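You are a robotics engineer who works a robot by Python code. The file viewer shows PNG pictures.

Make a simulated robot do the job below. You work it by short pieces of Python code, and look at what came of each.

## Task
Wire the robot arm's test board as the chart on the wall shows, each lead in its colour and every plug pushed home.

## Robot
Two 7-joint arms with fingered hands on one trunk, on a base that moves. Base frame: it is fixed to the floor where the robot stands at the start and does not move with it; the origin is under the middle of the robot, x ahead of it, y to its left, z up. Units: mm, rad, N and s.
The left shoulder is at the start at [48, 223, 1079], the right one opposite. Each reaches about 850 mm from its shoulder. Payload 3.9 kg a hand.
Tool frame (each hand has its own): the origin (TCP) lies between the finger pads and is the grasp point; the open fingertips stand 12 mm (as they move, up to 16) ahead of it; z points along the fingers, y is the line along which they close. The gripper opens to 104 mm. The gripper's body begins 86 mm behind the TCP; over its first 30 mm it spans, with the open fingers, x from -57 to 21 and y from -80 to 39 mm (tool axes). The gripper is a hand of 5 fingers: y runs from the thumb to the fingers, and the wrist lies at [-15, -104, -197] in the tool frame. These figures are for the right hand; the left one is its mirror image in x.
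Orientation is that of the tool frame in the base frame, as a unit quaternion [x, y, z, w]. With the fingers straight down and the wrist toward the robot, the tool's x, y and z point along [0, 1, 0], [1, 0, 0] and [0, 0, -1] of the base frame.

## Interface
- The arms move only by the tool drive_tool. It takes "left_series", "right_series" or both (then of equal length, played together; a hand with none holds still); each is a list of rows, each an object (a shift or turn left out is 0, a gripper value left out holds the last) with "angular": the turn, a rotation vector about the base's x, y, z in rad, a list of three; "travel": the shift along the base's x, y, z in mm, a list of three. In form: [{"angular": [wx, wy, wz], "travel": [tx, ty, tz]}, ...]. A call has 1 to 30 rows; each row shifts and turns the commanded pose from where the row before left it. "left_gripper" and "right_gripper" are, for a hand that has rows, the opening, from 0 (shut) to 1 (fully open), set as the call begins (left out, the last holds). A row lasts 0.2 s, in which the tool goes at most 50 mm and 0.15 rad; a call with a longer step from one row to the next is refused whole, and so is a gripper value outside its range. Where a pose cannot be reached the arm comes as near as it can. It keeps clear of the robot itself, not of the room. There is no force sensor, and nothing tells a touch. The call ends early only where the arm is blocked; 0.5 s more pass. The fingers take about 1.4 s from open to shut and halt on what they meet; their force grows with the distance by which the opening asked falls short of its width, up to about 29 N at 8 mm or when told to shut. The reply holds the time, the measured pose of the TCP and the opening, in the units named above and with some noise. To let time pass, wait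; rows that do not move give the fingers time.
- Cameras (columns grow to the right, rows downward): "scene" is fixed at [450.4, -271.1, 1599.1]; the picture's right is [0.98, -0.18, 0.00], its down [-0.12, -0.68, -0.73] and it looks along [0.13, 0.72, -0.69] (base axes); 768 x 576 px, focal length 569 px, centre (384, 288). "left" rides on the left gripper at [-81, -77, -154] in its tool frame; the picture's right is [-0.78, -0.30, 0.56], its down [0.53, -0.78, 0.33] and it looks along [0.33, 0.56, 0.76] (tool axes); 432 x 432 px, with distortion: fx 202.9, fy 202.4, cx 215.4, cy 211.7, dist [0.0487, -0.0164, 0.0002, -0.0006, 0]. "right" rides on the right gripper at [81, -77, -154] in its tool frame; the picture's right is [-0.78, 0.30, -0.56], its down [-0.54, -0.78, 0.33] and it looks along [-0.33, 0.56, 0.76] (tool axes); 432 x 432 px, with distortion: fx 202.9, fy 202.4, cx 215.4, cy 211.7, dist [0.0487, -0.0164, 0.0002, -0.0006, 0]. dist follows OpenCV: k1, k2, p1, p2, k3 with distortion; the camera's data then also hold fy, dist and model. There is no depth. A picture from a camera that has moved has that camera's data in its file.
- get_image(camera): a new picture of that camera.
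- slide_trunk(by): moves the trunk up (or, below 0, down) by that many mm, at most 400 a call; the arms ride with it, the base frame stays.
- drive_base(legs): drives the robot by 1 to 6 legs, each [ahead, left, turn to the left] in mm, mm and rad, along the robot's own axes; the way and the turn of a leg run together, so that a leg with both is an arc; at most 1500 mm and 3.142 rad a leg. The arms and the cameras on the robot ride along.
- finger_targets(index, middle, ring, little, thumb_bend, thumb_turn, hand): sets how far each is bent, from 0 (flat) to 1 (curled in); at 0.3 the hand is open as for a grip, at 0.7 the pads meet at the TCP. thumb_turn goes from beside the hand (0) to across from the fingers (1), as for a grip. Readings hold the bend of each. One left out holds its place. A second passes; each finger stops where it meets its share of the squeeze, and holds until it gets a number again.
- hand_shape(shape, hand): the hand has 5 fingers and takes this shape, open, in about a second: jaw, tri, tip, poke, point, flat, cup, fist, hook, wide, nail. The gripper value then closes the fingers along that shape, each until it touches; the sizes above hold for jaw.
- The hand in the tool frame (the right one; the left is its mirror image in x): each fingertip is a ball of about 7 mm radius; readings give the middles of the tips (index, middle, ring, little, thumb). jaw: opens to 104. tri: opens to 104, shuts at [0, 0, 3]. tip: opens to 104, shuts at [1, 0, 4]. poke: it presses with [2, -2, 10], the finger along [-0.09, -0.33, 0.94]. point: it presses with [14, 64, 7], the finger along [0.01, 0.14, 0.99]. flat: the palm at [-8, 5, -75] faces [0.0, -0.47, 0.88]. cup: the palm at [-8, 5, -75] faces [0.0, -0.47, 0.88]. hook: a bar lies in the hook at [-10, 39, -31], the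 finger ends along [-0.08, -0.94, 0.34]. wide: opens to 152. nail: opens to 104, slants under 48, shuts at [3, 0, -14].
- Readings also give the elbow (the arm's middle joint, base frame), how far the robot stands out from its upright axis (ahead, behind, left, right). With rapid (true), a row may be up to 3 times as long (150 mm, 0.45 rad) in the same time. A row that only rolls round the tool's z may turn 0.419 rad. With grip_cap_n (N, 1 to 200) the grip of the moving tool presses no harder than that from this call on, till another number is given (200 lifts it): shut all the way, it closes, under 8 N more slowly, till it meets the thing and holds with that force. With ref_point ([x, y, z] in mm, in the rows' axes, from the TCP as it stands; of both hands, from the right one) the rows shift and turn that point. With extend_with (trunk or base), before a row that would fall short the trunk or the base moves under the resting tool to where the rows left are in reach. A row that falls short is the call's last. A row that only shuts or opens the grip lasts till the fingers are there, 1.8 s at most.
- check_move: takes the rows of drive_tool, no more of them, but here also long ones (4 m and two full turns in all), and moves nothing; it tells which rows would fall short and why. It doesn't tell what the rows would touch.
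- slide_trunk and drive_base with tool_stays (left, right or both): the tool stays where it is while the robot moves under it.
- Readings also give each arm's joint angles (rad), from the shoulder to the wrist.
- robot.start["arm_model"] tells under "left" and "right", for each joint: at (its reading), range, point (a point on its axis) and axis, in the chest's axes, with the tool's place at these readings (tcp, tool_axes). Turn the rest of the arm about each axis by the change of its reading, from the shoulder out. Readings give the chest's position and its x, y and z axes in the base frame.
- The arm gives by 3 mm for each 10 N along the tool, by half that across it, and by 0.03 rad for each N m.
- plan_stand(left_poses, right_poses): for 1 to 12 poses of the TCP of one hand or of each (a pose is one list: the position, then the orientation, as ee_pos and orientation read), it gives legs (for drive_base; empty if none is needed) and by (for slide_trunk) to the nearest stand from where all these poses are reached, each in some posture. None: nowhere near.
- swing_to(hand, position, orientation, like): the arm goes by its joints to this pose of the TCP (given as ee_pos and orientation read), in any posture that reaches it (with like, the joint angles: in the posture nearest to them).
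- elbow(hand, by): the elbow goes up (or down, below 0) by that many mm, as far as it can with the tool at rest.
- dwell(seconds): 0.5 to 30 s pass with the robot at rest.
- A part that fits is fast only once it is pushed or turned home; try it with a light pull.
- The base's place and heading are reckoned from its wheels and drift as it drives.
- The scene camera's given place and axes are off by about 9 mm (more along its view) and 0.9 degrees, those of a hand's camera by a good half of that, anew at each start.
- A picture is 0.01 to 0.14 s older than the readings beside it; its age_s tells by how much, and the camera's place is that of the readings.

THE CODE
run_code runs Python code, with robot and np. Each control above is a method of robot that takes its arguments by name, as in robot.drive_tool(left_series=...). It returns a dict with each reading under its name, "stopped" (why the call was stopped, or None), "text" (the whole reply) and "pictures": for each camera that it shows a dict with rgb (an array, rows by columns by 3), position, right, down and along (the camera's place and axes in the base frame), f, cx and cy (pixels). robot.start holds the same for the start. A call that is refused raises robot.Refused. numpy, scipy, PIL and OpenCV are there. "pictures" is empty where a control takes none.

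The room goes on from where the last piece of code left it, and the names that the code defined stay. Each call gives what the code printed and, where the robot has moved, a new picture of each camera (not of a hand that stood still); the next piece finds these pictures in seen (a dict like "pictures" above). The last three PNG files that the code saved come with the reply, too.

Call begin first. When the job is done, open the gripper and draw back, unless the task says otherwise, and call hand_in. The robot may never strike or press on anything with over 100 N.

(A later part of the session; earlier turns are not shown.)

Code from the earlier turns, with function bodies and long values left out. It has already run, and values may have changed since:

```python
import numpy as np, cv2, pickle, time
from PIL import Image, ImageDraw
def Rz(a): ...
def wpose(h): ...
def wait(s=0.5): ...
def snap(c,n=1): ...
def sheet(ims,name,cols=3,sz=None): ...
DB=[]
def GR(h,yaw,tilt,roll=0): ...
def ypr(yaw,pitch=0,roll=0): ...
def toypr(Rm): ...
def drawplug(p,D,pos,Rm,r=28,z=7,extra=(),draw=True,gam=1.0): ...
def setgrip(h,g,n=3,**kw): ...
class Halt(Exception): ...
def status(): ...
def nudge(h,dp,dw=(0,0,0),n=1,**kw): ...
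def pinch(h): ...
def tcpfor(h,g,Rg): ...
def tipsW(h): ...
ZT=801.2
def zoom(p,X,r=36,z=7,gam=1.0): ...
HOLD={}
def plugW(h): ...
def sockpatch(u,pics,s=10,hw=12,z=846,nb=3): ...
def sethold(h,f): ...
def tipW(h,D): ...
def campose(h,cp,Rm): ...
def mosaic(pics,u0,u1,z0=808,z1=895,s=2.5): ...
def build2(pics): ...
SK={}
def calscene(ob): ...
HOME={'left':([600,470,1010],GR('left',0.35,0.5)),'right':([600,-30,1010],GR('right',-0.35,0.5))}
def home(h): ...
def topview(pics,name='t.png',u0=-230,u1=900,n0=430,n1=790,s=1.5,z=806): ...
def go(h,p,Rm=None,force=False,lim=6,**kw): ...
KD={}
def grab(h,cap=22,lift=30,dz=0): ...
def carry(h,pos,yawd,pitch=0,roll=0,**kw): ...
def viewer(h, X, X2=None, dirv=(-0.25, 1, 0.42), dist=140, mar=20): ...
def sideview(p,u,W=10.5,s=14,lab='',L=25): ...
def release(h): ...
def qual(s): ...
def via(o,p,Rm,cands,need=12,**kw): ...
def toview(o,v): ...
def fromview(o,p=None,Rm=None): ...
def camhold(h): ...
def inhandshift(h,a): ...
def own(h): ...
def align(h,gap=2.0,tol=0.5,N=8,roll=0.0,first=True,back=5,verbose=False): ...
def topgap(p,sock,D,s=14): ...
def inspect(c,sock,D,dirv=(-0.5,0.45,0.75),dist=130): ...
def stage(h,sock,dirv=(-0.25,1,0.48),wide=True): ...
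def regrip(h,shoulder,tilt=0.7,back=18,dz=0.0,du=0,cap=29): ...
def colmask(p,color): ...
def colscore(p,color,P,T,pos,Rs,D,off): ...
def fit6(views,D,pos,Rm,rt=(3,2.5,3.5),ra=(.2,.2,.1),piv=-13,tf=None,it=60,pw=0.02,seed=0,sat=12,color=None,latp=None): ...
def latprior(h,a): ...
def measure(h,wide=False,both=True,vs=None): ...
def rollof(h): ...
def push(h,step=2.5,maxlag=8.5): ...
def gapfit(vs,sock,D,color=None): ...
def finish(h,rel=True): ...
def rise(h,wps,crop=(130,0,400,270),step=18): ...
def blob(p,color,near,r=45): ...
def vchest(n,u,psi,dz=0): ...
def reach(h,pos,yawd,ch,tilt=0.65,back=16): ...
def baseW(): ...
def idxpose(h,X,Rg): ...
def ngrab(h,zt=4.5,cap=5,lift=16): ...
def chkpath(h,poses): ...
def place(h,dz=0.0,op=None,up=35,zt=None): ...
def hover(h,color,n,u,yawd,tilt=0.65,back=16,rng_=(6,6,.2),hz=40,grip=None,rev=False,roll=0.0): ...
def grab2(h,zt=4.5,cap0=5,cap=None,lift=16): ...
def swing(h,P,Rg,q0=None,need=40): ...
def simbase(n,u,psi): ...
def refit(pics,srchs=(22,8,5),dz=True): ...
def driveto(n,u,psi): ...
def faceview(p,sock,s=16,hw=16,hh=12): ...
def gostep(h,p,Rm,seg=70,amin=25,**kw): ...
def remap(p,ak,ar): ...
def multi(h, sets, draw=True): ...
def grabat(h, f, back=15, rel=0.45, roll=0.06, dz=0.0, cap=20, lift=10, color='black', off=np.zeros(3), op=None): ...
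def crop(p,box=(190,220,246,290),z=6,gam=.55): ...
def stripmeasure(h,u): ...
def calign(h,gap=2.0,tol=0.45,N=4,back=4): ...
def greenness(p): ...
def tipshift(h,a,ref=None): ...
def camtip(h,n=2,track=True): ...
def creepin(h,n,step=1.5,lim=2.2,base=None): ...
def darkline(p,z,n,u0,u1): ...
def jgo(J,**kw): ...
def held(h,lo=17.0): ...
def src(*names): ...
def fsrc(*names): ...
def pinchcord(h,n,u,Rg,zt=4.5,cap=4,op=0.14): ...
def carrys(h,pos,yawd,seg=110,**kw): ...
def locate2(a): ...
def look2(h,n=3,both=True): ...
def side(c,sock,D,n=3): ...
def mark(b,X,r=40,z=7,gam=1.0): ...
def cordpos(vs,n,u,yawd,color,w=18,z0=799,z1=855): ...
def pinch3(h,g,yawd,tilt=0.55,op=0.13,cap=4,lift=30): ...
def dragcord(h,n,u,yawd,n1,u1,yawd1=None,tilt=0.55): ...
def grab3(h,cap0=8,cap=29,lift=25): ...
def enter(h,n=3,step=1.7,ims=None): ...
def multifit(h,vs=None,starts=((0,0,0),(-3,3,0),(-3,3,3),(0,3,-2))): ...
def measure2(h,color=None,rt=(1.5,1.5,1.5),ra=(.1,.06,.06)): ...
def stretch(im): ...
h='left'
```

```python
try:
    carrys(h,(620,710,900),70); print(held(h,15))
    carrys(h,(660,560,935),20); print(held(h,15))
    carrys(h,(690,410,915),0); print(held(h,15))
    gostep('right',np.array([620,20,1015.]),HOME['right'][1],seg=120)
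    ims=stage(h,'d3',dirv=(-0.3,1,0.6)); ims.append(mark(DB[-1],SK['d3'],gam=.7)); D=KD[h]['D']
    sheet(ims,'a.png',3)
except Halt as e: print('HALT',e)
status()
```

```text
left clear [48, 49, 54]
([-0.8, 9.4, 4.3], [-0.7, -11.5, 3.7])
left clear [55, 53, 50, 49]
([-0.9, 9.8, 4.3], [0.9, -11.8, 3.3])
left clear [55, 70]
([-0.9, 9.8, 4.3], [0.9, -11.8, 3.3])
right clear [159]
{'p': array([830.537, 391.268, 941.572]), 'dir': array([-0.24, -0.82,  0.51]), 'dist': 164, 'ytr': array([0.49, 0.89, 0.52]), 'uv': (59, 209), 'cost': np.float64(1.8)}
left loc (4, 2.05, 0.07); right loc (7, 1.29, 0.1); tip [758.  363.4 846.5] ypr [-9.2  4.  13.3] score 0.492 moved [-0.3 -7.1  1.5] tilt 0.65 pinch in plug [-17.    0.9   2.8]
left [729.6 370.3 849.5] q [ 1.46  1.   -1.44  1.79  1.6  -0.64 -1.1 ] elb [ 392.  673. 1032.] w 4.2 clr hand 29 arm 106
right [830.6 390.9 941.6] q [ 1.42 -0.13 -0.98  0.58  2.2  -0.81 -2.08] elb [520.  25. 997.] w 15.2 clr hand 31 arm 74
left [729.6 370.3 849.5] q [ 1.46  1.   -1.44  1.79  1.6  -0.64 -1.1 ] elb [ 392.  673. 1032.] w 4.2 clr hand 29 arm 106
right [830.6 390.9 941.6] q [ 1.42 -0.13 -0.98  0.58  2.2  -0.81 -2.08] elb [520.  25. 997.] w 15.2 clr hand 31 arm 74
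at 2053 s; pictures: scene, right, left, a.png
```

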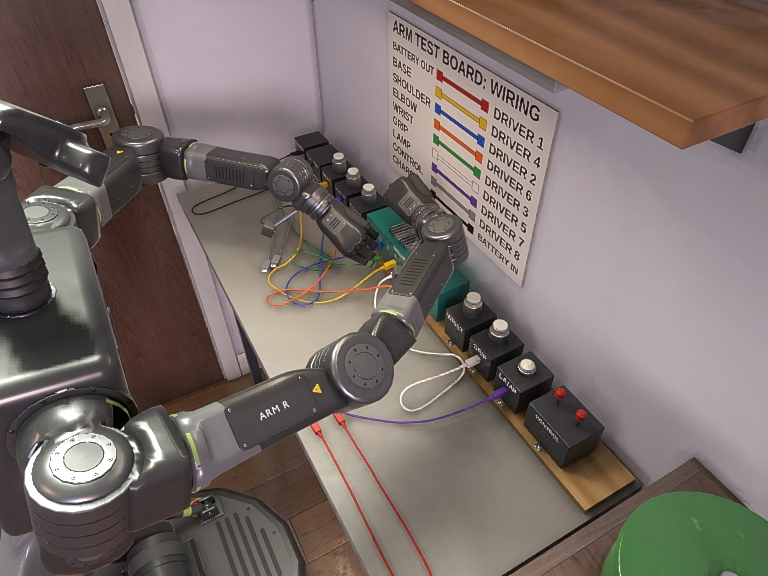

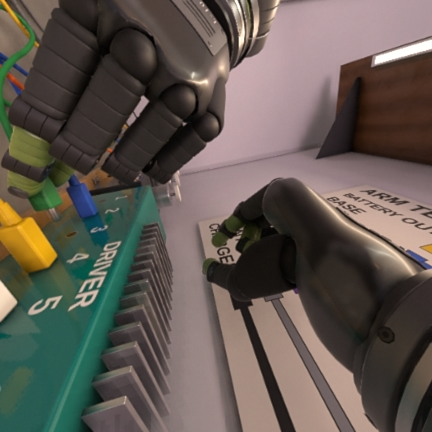

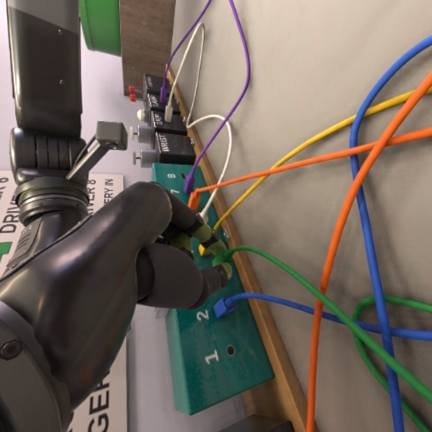

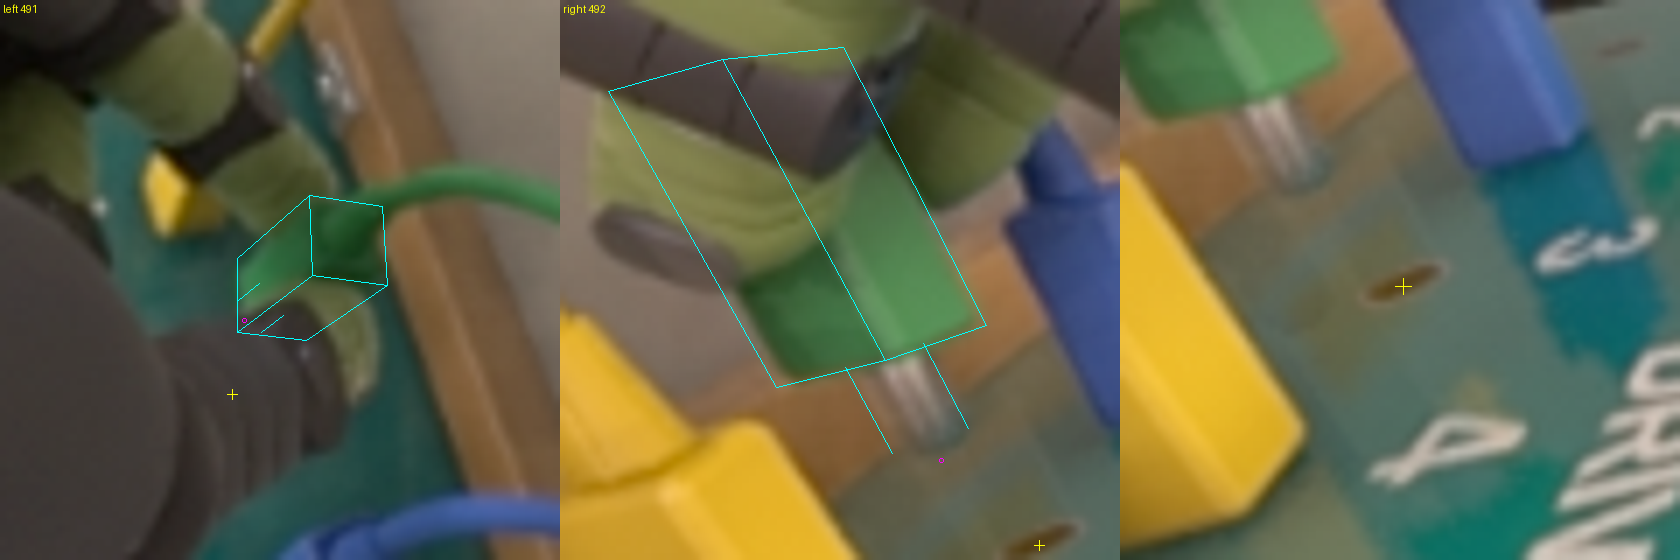

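```python
def multifit2(h,starts=((0,0,0,0),(0,3,-1,0.1),(0,1.5,0,0.05)),cols=(None,'c')):
    D=KD[h]['D']; vs=KD[h]['vs']; pos,Rp=plugW(h); lp=latprior(h,vs[0]); res=[]; S=SK[KD[h]['sock']]
    for c in cols:
        for i,s in enumerate(starts):
            kw=dict(piv=-KD[h]['back'],color=KD[h]['color'] if c else None,latp=lp,pw=0.004)
            f=fit6(vs,D,pos+s[:3],Rz(s[3])@Rp,rt=(2,2,2),ra=(.2,.1,.08),seed=i,**kw); res.append(f)
            print(len(res)-1,c,s,(f['pos']+f['R']@[D['P'],0,0]-S).round(1),np.degrees(toypr(f['R'])).round(1),f['score'],'pinch',(f['R'].T@(lp[0]-f['pos'])).round(1))
    return res
res=multifit2(h); vs=KD[h]['vs']
def hue(p,X,r=30,z=9):
    im=np.array(zoom(p,X,r=r,z=z)).astype(float); s=im.sum(-1)+20; a=(im[...,1]-im[...,0])/s; b=(im[...,1]-im[...,2])/s
    return Image.fromarray(np.clip(np.stack([128+a*500,128+b*500,im.mean(-1)*1.3],-1),0,255).astype(np.uint8))
sheet([drawplug(vs[0],D,f['pos'],f['R'],r=30,z=9,gam=.6) for f in (res[0],res[1],res[4])]+[hue(vs[0],res[0]['pos']-[10,0,0]),zoom(vs[0],res[0]['pos']-[10,0,0],r=30,z=9,gam=.6),drawplug(vs[1],D,res[1]['pos'],res[1]['R'],r=38,z=7,gam=.6)],'a.png',3)
```

```text
0 None (0, 0, 0, 0) [-12.2  -5.5  -0. ] [-8.8  4.1 15.5] 0.365 pinch [-17.3   0.6   3. ]
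1 None (0, 3, -1, 0.1) [-12.2  -5.   -0.4] [-7.9  3.6 15.4] 0.359 pinch [-17.3   0.6   3.1]
2 None (0, 1.5, 0, 0.05) [-12.3  -5.3  -0.1] [-8.5  3.9 15.6] 0.367 pinch [-17.2   0.6   3. ]
3 c (0, 0, 0, 0) [-12.6  -6.2   0.3] [-9.7  4.5 14. ] 0.491 pinch [-17.1   0.7   2.8]
4 c (0, 3, -1, 0.1) [-12.6  -5.9   0. ] [-8.8  3.9 13.4] 0.487 pinch [-17.    0.9   2.8]
5 c (0, 1.5, 0, 0.05) [-12.7  -6.    0.1] [-9.2  4.  13.1] 0.494 pinch [-16.9   0.9   2.8]
at 2053 s; pictures: a.png
```

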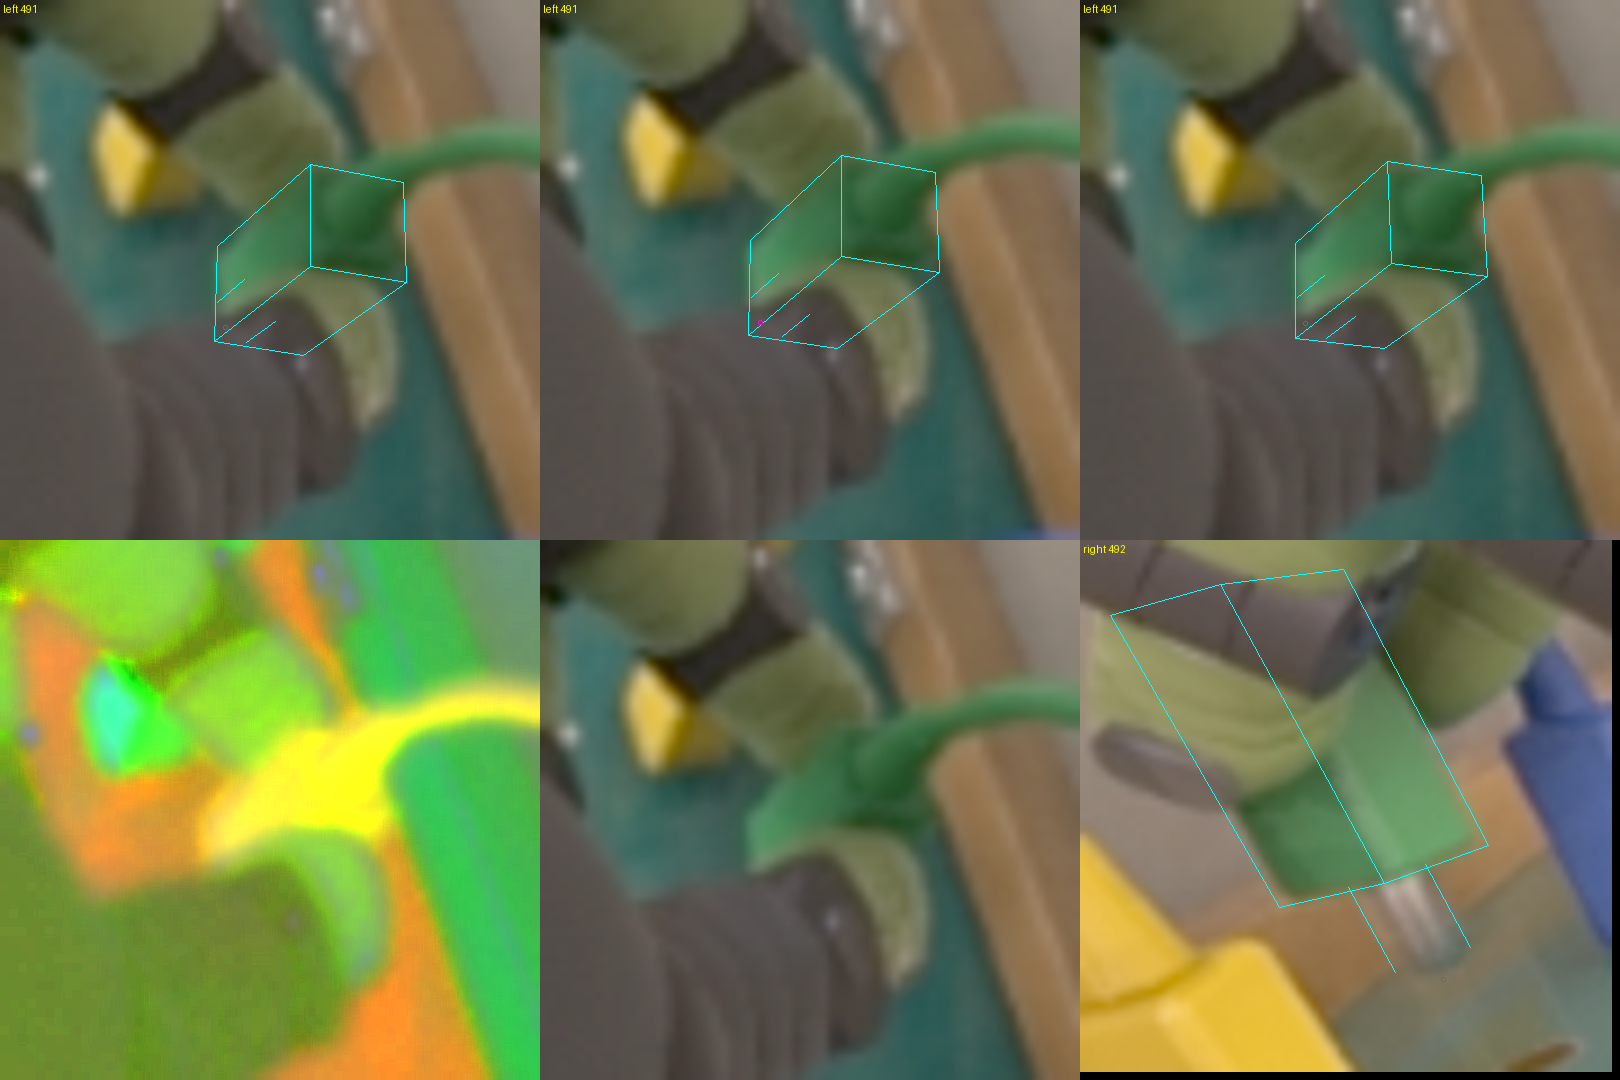

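```python
try:
    sethold(h,res[1])
    align(h,gap=3.5,roll=rollof(h),tol=0.7,N=3); ims=measure2(h,'green')
    align(h,gap=2,first=False,tol=0.5,N=3); ims+=measure2(h,'green')
    sheet(ims,'a.png',3)
except Halt as e: print('HALT',e)
status()
```

```text
align [[1.9, -2.4, 1.9], [1.2, -0.9, 0.8], [-0.4, 0.1, 0.8]] [ 0.1 -0.1 15.3]
left loc (6, 1.77, 0.1); right loc (7, 1.32, 0.09); tip-S [-5.1  1.9  0.7] ypr [ 0.2  1.5 17. ] score 0.409 moved [-1.3  1.9 -0.2] pinch [-17.1   0.6   1.5]
align [[-3.1, 1.9, 0.7], [-1.2, 0.5, -2.2], [-1.1, 0.9, 1.0], [0.4, 0.6, -1.8]] [ 0.2  1.5 17.1]
left loc (4, 3.65, 0.1); right loc (7, 1.38, 0.1); tip-S [-1.8  0.2  1.1] ypr [ 1.3  6.6 13.9] score 0.43 moved [-0.  -0.1  2.7] pinch [-17.3   0.7   3.5]
left [741.1 369.6 850.3] q [ 1.51  0.95 -1.47  1.77  1.44 -0.68 -0.82] elb [ 405.  665. 1040.] w 4.4 clr hand 14 arm 117
right [830.7 391.  941.6] q [ 1.42 -0.13 -0.98  0.58  2.2  -0.81 -2.08] elb [517.  26. 999.] w 15.2 clr hand 31 arm 74
at 2070 s; pictures: scene, left, a.png
```

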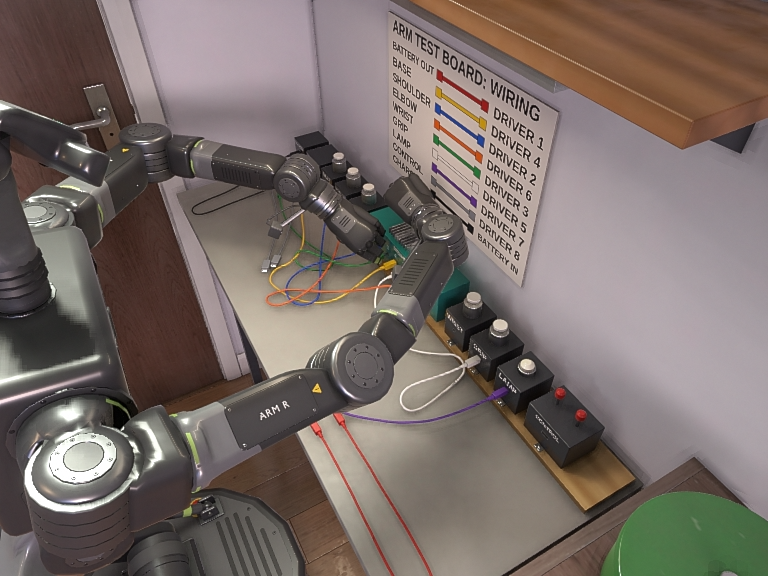

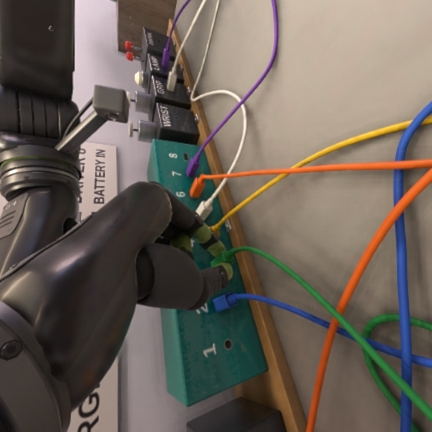

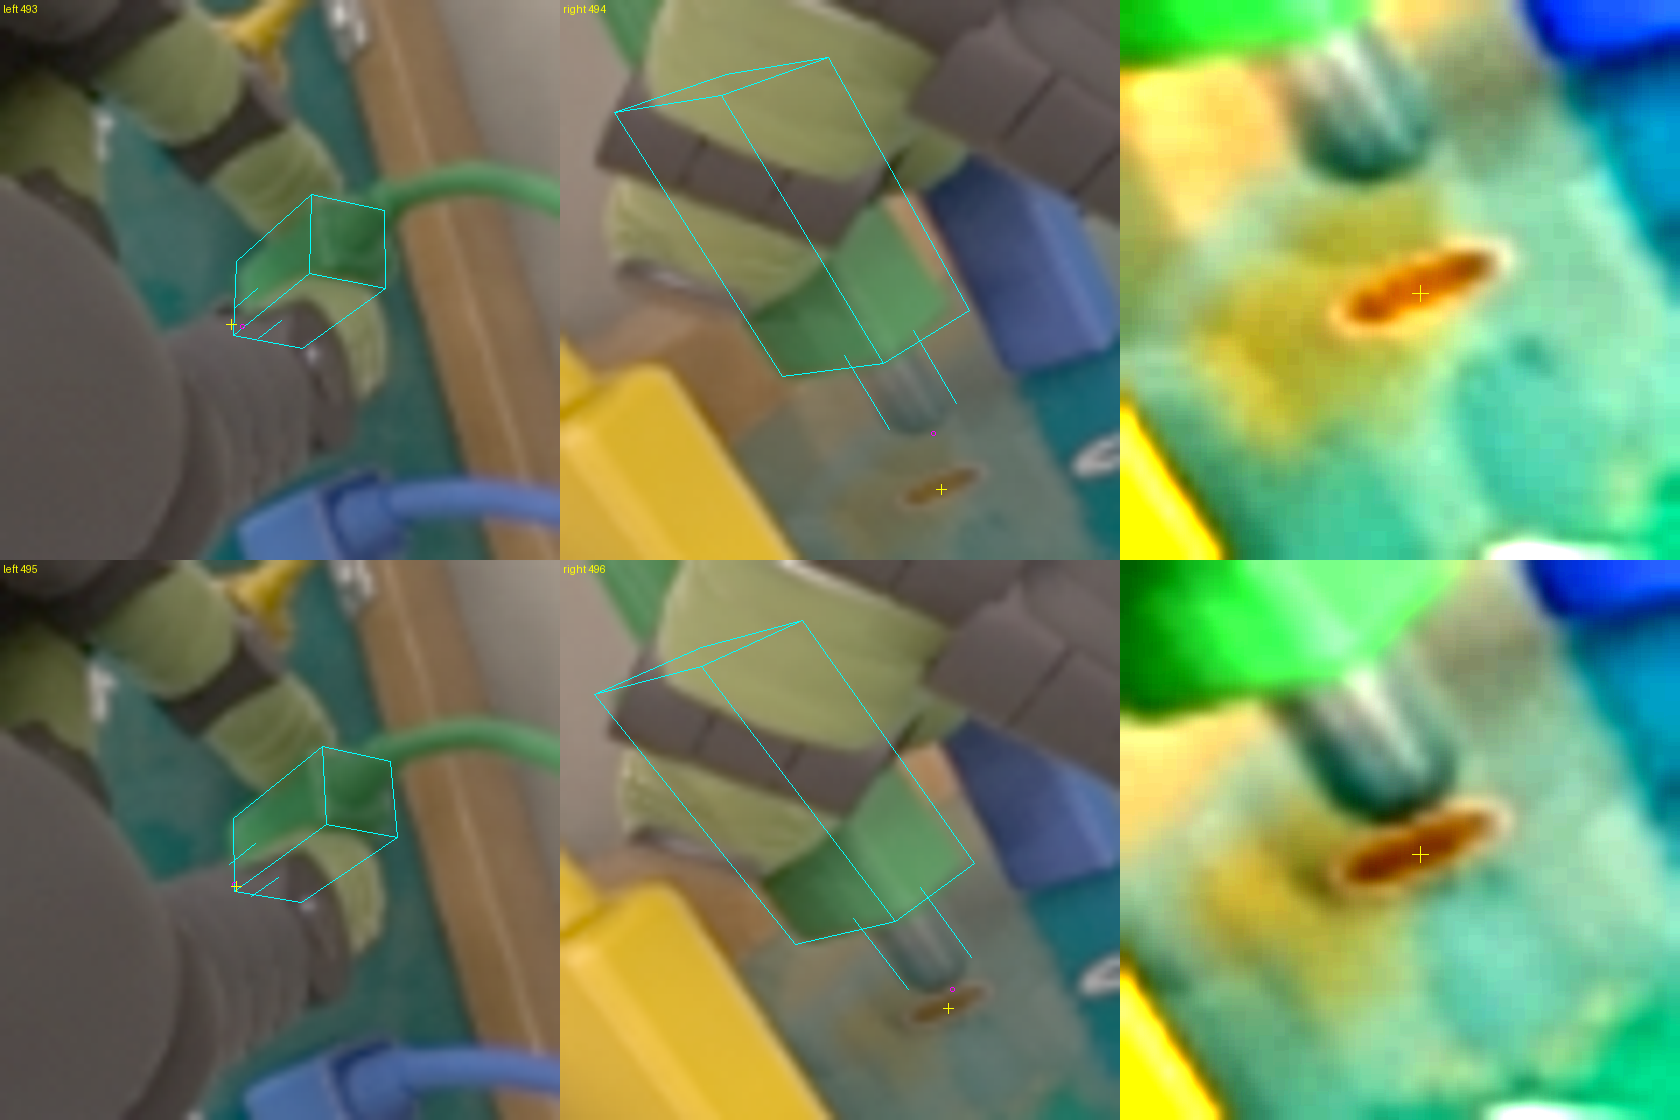

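```python
try:
    nudge(h,[0.5,0,-0.3]); ims=enter(h,n=3,step=1.7); ims+=measure2(h,'green'); sheet(ims,'a.png',3)
except Halt as e: print('HALT',e)
status()
```

```text
[-0.8  1.6  2. ] [-1.0, 9.7, 4.5] [-0.4, -11.2, 2.9]
[1.8 0.9 2.2] [-1.0, 9.7, 4.5] [-0.4, -11.2, 2.9]
[3.4 0.9 2. ] [-1.6, 7.0, 3.1] [2.6, -8.7, 1.7]
left loc (6, 1.51, 0.09); right loc (7, 1.42, 0.11); tip-S [ 4.  -0.7  1.1] ypr [ 0.2  4.7 14.9] score 0.484 moved [ 1.7 -0.3  0.2] pinch [-18.7   1.7   2.6]
left [745.2 369.  850.2] q [ 1.51  0.94 -1.47  1.75  1.46 -0.68 -0.84] elb [ 408.  664. 1036.] w 4.7 clr hand 13 arm 119
right [830.6 392.8 943.1] q [ 1.42 -0.13 -0.98  0.58  2.2  -0.81 -2.08] elb [517.  26. 999.] w 15.2 clr hand 31 arm 76
at 2076 s; pictures: scene, left, a.png
```

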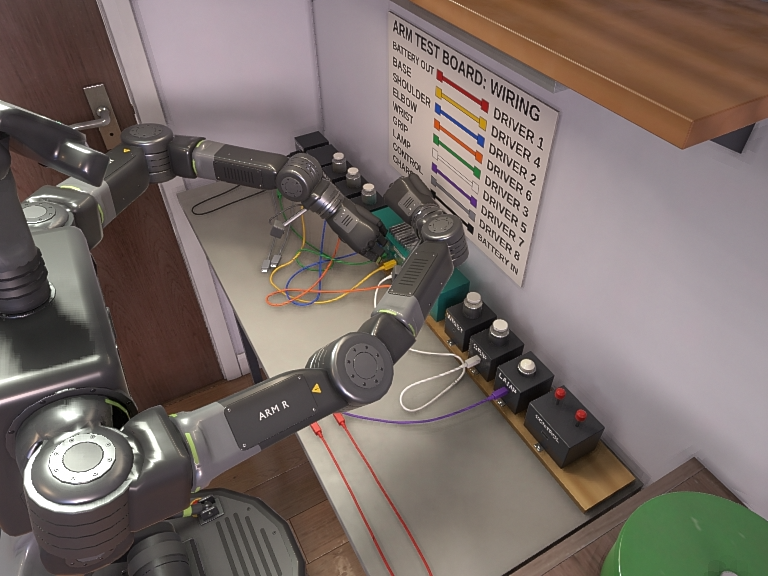

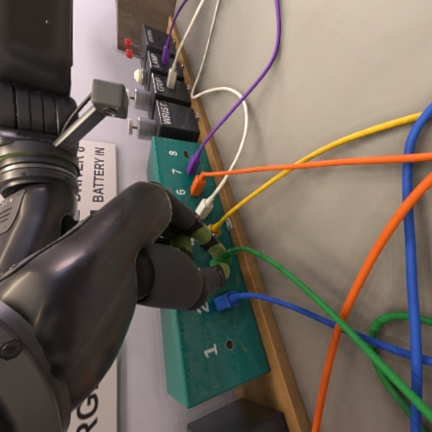

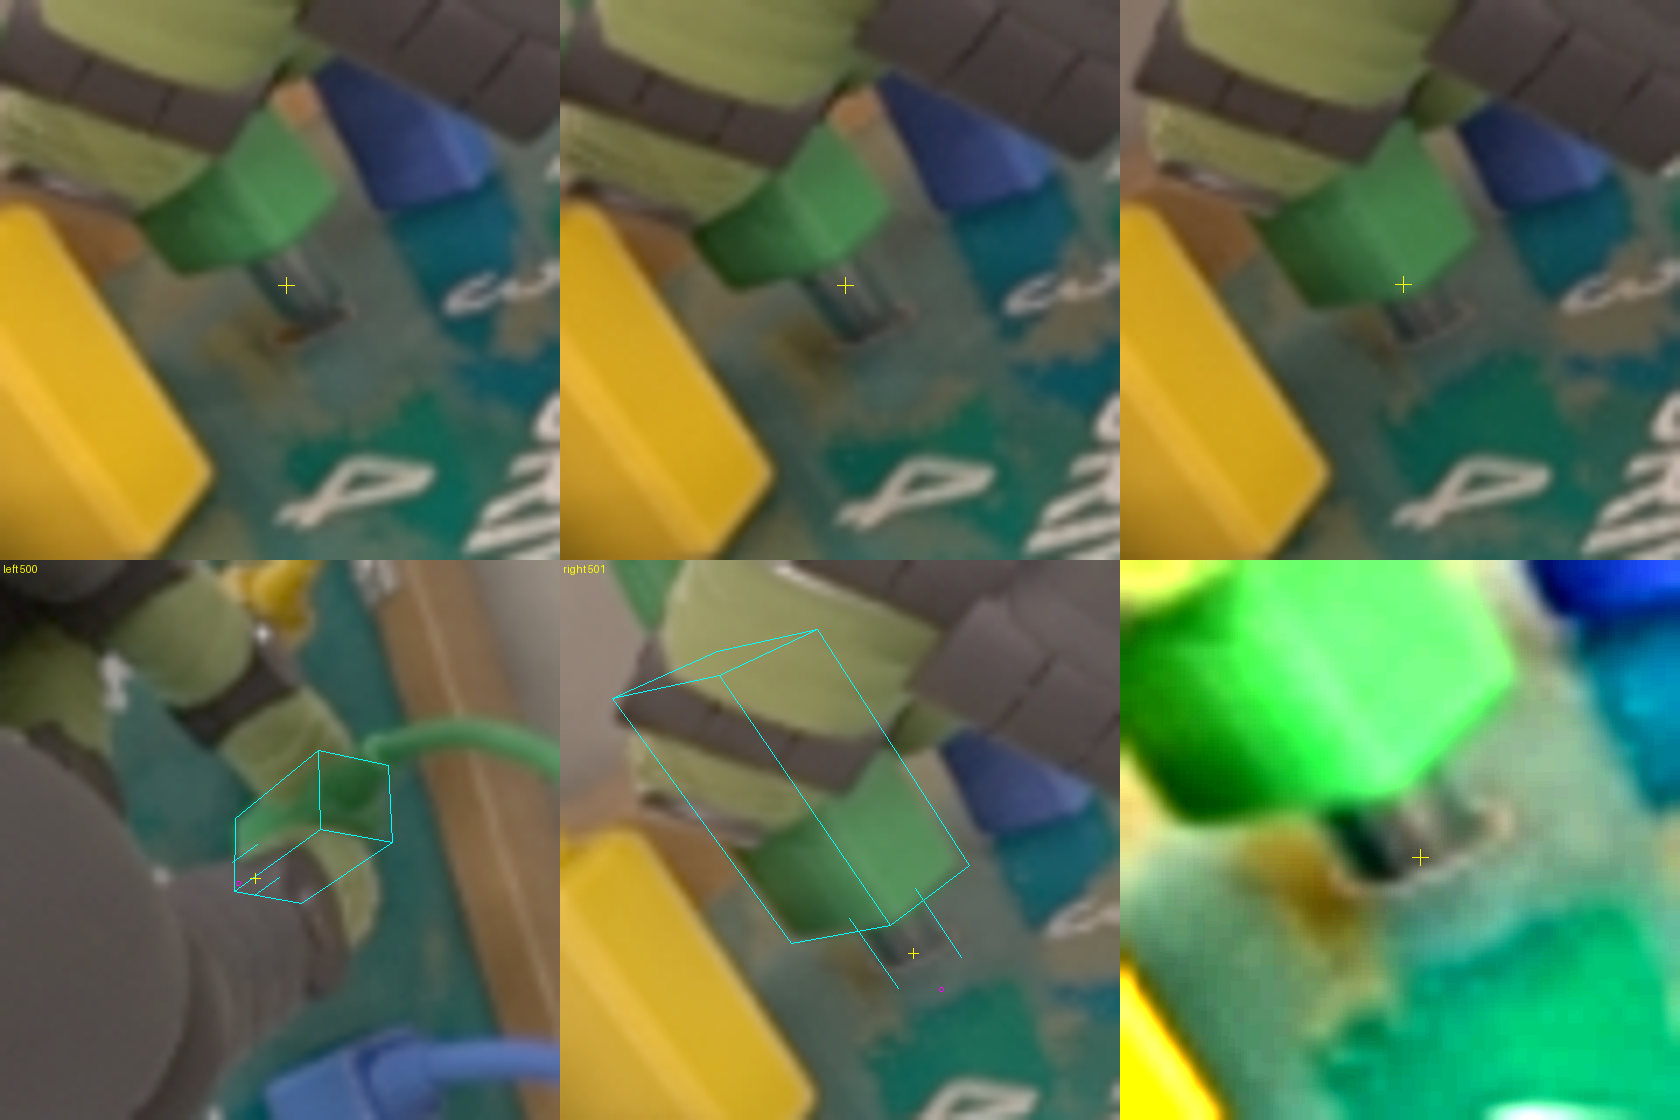

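```python
try:
    nudge(h,[1.0,0.5,0.5],grip_cap_n=24); ims=enter(h,n=4,step=2.0); sheet(ims,'a.png',2)
except Halt as e: print('HALT',e)
status()
```

```text
[4.8 0.8 1.4] [-2.3, 7.2, 3.1] [0.7, -8.8, 2.8]
[ 5.8 -0.5  0.9] [-2.3, 7.2, 3.1] [0.1, -8.8, 1.7]
[ 8.7 -1.2  2. ] [-2.3, 7.2, 3.1] [-0.5, -8.5, 2.0]
[ 9.2 -1.4  1.8] [-2.3, 7.2, 3.1] [-2.5, -9.0, 1.9]
left [750.4 368.3 851. ] q [ 1.51  0.92 -1.46  1.71  1.48 -0.69 -0.87] elb [ 412.  657. 1037.] w 4.3 clr hand 8 arm 124
right [828.7 391.8 942.4] q [ 1.42 -0.14 -0.98  0.57  2.2  -0.82 -2.09] elb [519.  25. 998.] w 15.2 clr hand 32 arm 76
at 2081 s; pictures: scene, left, a.png
```

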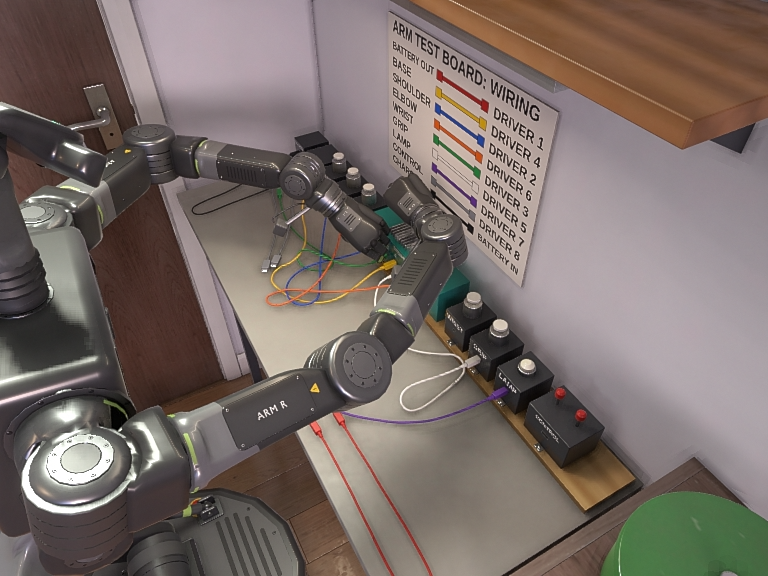

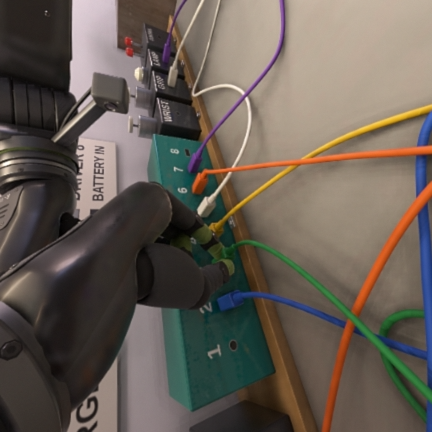

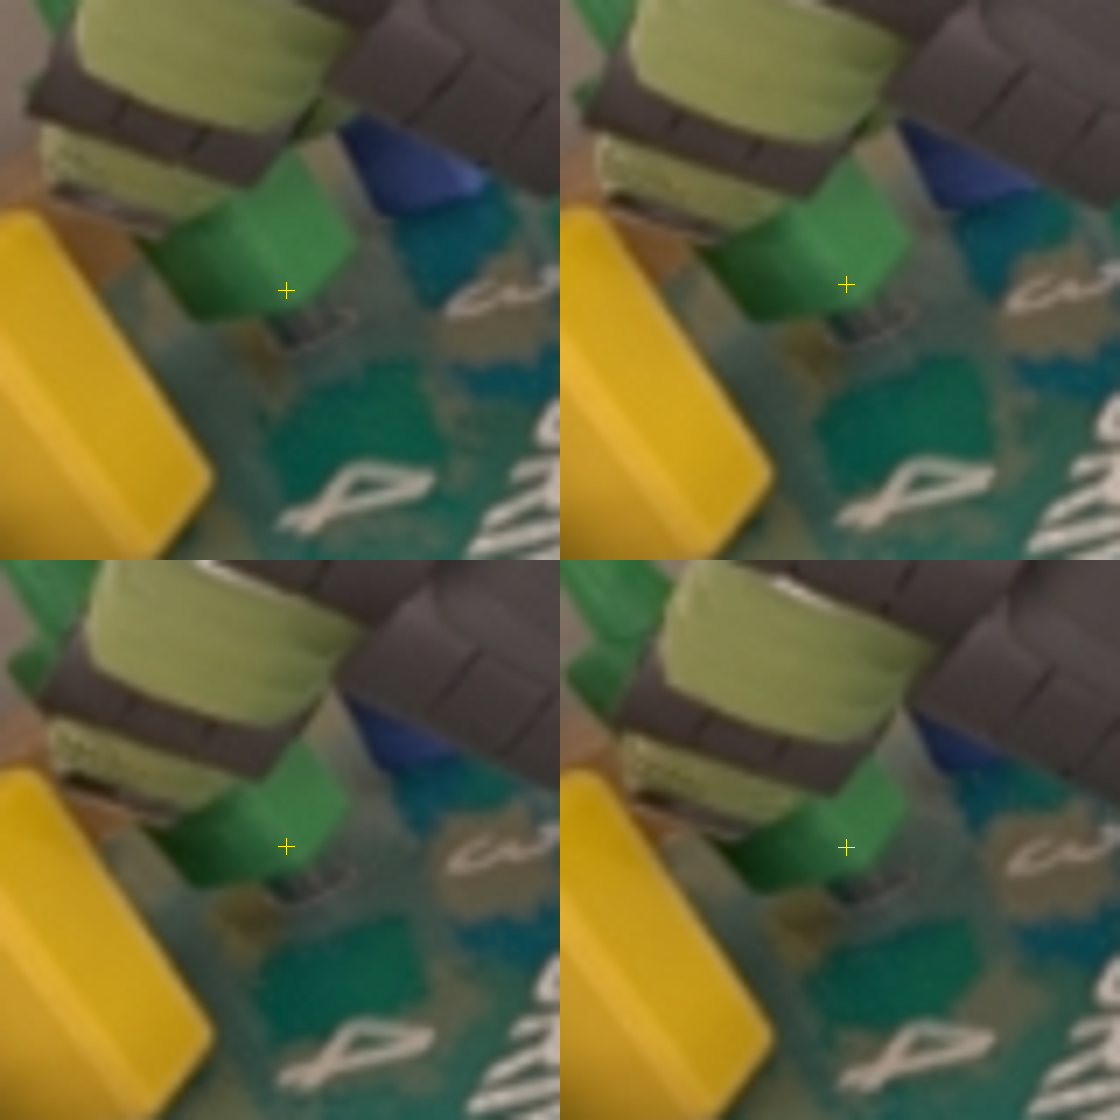

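```python
try:
    nudge(h,[0,3.0,0.7],n=2,grip_cap_n=27); ims=enter(h,n=1,step=0.3); a=snap(h,2); ims.append(crop(a,box=(180,210,273,303),z=6,gam=.6)); ims+=enter(h,n=1,step=1.5); sheet(ims,'a.png',3)
except Halt as e: print('HALT',e)
status()
```

```text
[10.   0.5  2.2] [-1.7, 6.9, 4.0] [-3.3, -8.4, 2.0]
[9.3 0.  2.6] [-1.7, 6.9, 4.0] [-1.7, -8.3, 2.5]
left [750.5 369.9 851.8] q [ 1.5   0.92 -1.46  1.71  1.5  -0.69 -0.89] elb [ 412.  660. 1035.] w 3.9 clr hand 8 arm 124
right [828.9 391.8 941.8] q [ 1.42 -0.14 -0.98  0.57  2.2  -0.82 -2.09] elb [519.  25. 998.] w 15.2 clr hand 31 arm 76
at 2083 s; pictures: scene, a.png
```

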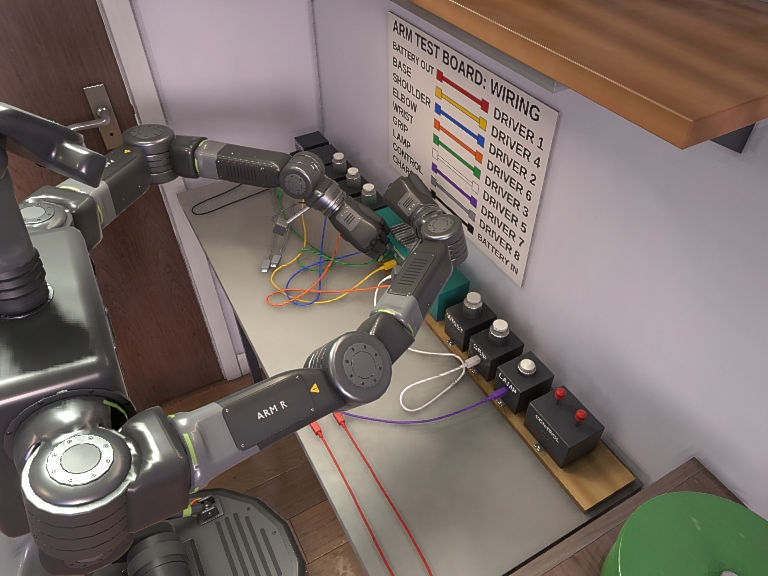

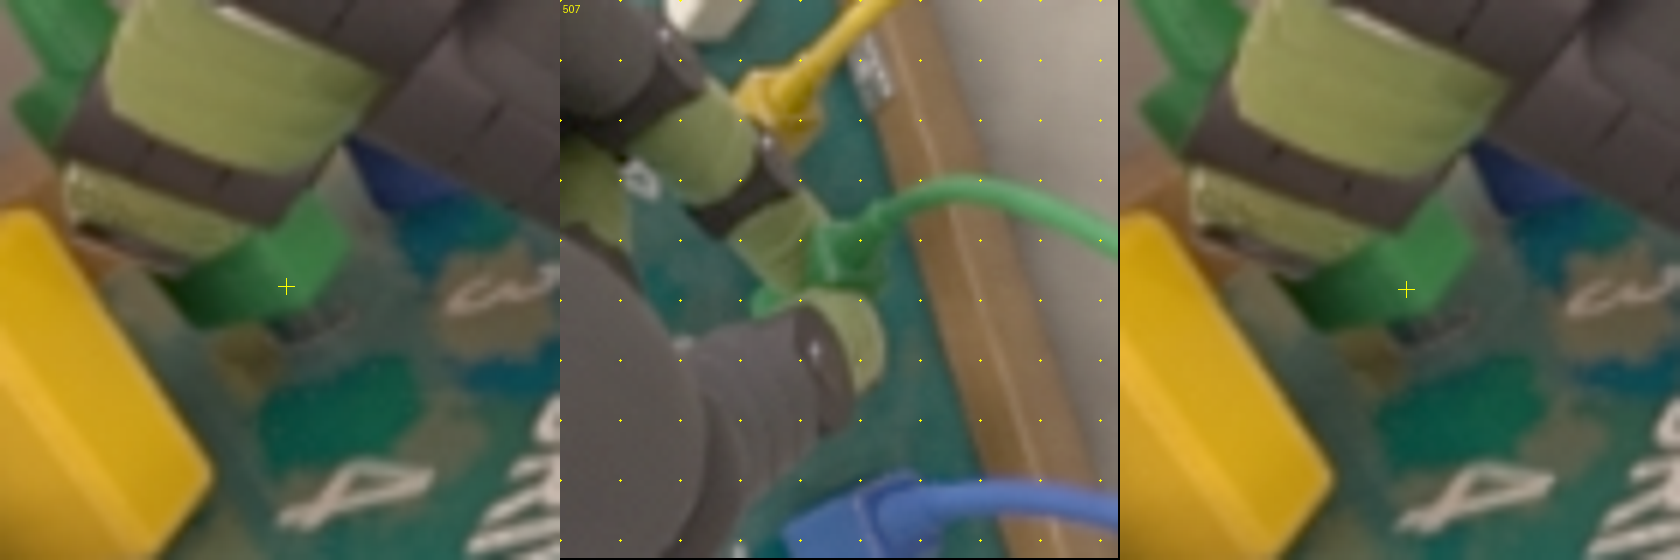

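```python
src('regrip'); fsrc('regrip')
try:
    nudge(h,[-5.0,-1.0,0],n=3,grip_cap_n=12); ims=enter(h,n=1,step=0.01)
    setgrip(h,(D['W']+6)/104,6); ims+=enter(h,n=1,step=0.01); a=snap(h,2); ims.append(crop(a,box=(180,210,273,303),z=6,gam=.6)); sheet(ims,'a.png',3)
except Halt as e: print('HALT',e)
status(); print(tipsW(h).round(1))
```

```text
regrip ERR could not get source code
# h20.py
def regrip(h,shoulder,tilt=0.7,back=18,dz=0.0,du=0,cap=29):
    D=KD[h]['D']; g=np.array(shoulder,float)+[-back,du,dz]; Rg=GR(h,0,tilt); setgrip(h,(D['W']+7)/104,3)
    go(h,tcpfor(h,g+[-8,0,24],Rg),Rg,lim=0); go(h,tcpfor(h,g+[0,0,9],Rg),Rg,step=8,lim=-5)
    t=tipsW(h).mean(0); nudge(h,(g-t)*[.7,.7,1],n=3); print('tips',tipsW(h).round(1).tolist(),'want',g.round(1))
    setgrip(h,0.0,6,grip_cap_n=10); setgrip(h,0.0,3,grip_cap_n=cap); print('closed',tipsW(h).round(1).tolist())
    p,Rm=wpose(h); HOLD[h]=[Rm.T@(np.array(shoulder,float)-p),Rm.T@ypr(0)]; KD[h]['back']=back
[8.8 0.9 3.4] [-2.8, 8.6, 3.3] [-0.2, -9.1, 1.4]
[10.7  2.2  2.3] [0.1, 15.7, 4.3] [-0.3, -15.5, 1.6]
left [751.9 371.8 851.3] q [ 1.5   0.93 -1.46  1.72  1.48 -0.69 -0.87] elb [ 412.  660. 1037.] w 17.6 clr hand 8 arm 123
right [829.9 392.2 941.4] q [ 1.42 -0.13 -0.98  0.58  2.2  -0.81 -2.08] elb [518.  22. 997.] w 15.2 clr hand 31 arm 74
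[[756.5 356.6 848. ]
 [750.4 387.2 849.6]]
at 2088 s; pictures: scene, left, a.png
```

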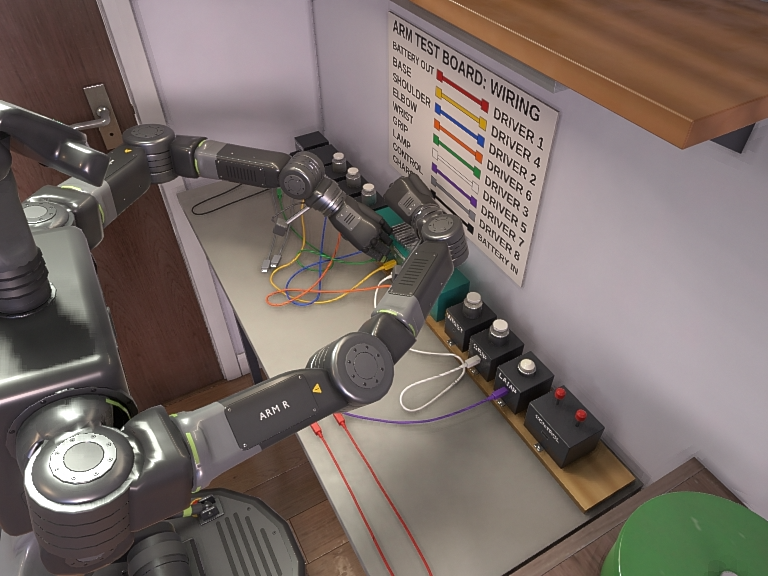

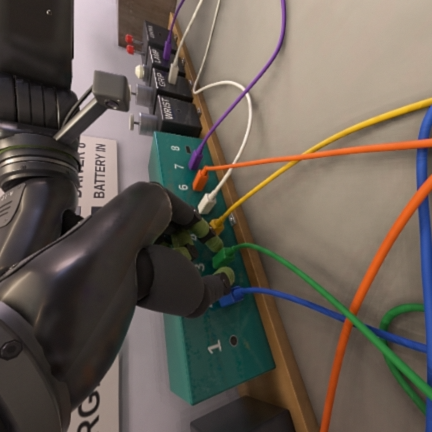

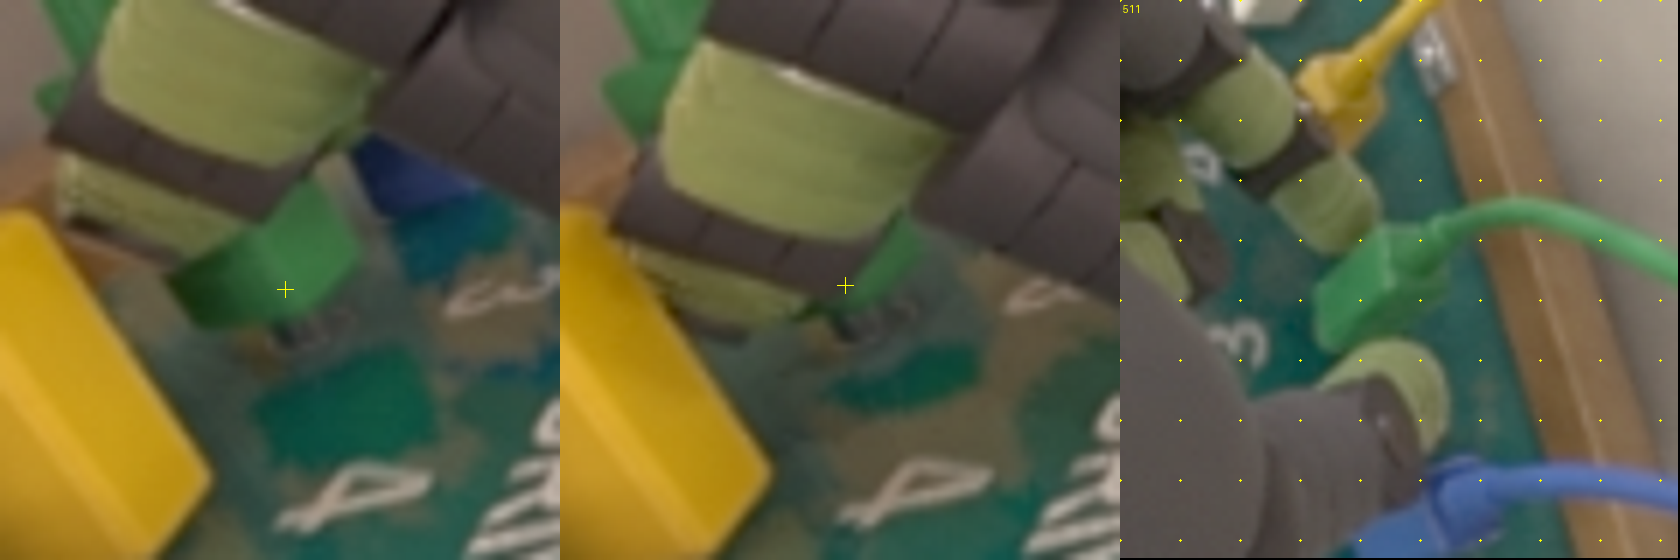

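```python
try:
    nudge(h,[-5,0,14],n=2); nudge(h,[-6,0,12],n=2)
    S=SK['d3']; Rg=GR(h,0,0.7,-0.02); g=S+[-3.5-18,0,0]
    go(h,tcpfor(h,g+[-6,0,22],Rg),Rg,lim=0); wait(0.6)
    vs=look2(h); f=fit6(vs,D,S-[3.5,0,0],ypr(0,0,0.25),rt=(3,.6,.6),ra=(.3,.12,.12),piv=0,pw=0.003,color='green'); print((f['pos']-S).round(1),np.degrees(toypr(f['R'])).round(1),f['score'])
    off=latprior(h,vs[0])[0]-(wpose(h)[0]+wpose(h)[1]@pinch(h)); print('off',off.round(1))
    sheet([drawplug(p,D,f['pos'],f['R'],r=40,z=7,gam=.6) for p in vs],'a.png',2)
except Halt as e: print('HALT',e)
status()
```

```text
left loc (5, 3.13, 0.07); right loc (8, 1.68, 0.11); [-4.6 -0.2  0.2] [ 1.2  0.6 10. ] 0.499
off [-0.6 -1.3 -0.2]
left [740.  371.1 871. ] q [ 1.49  1.   -1.44  1.78  1.57 -0.63 -1.09] elb [ 392.  674. 1042.] w 17.6 clr hand 32 arm 107
right [830.  392.2 941.4] q [ 1.42 -0.14 -0.97  0.56  2.21 -0.82 -2.09] elb [515.  26. 997.] w 15.2 clr hand 32 arm 75
at 2091 s; pictures: scene, left, a.png
```

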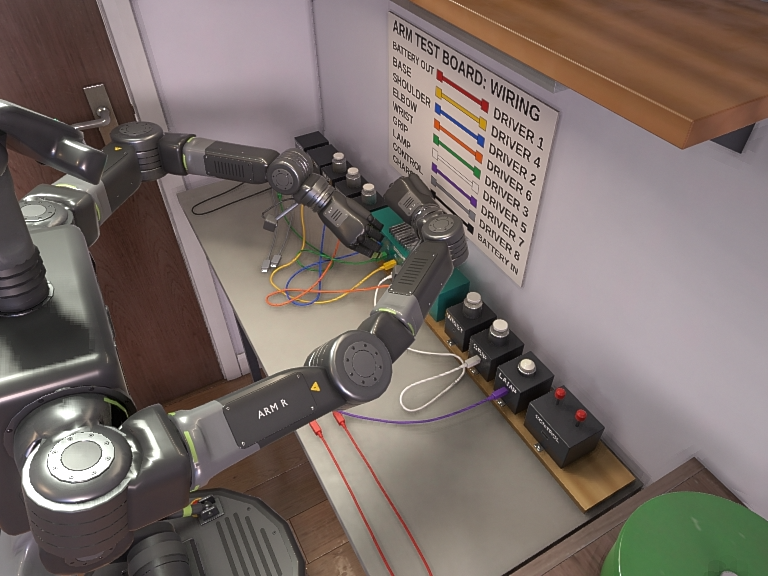

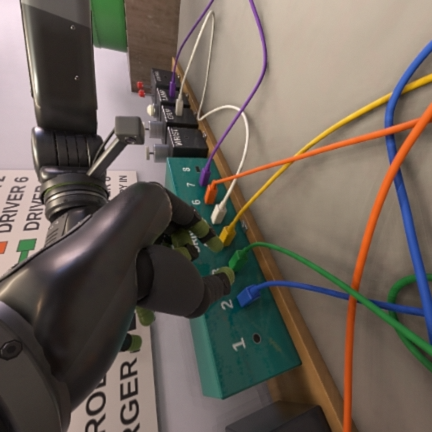

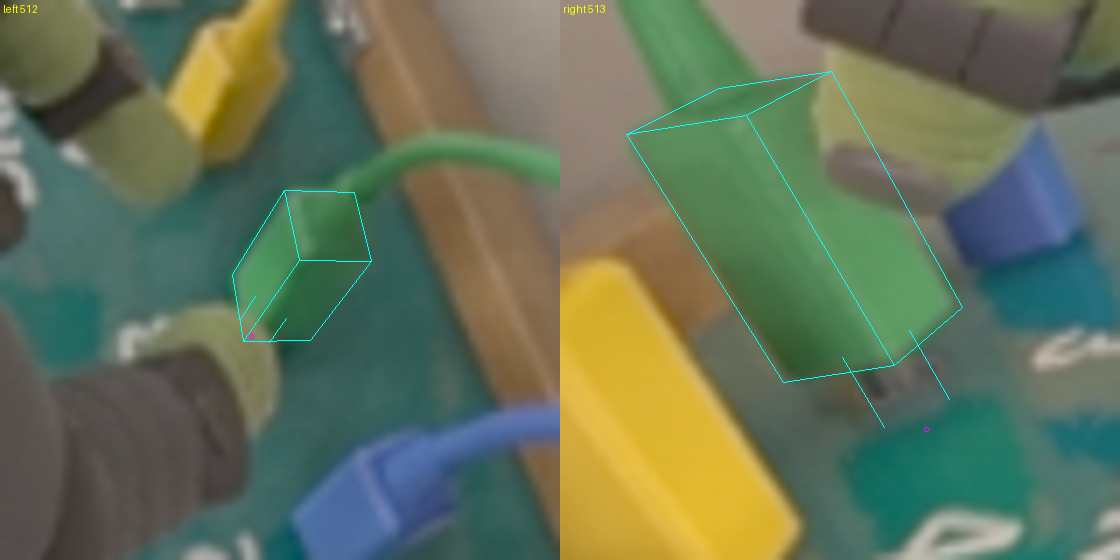

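```python
def regrip2(h,shoulder,off,tilt=0.7,back=17,dz=-0.3,roll=0.0,cap=24):
    D=KD[h]['D']; sh=np.array(shoulder,float)-off; g=sh+[-back,0,dz]; Rg=GR(h,0,tilt,roll); setgrip(h,(D['W']+7)/104,3)
    go(h,tcpfor(h,g+[0,0,9],Rg),Rg,step=8,lim=-5)
    t=tipsW(h).mean(0); nudge(h,(g-t)*[.7,.7,1],n=3); t=tipsW(h).mean(0)
    if abs(g[2]-t[2])>0.7: nudge(h,[0,0,(g[2]-t[2])*.7])
    print('tips',tipsW(h).round(1).tolist(),'want',g.round(1))
    setgrip(h,0.0,7,grip_cap_n=10); setgrip(h,0.0,3,grip_cap_n=cap); print('closed',tipsW(h).round(1).tolist())
    p,Rm=wpose(h); HOLD[h]=[Rm.T@(np.array(shoulder,float)-p),Rm.T@ypr(0)]; KD[h]['back']=back
try:
    regrip2(h,f['pos'],off,roll=0.05); ims=enter(h,n=4,step=2.0); sheet(ims,'a.png',2)
except Halt as e: print('HALT',e)
status()
```

```text
tips [[750.4, 356.2, 844.6], [748.3, 387.9, 846.9]] want [749.6 370.6 846.5]
closed [[749.5, 361.4, 845.2], [749.6, 379.6, 847.1]]
[ 5.9 -0.5  0.4] [-0.5, 8.9, 4.1] [0.3, -9.3, 3.4]
[ 7.2 -2.4  1. ] [-0.5, 8.9, 4.1] [-0.4, -10.0, 3.5]
[ 7.1 -1.5 -0.5] [-0.5, 8.9, 4.1] [-0.4, -10.0, 3.5]
[ 8.2 -1.6  0.8] [-0.5, 8.9, 4.1] [-1.7, -9.5, 3.0]
left [750.1 368.7 850. ] q [ 1.48  0.93 -1.46  1.73  1.5  -0.65 -1.08] elb [ 407.  661. 1035.] w 3.5 clr hand 13 arm 122
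right [830.5 392.  942.7] q [ 1.42 -0.14 -0.97  0.55  2.21 -0.82 -2.1 ] elb [ 519.   26. 1002.] w 15.2 clr hand 32 arm 78
at 2101 s; pictures: scene, left, a.png
```

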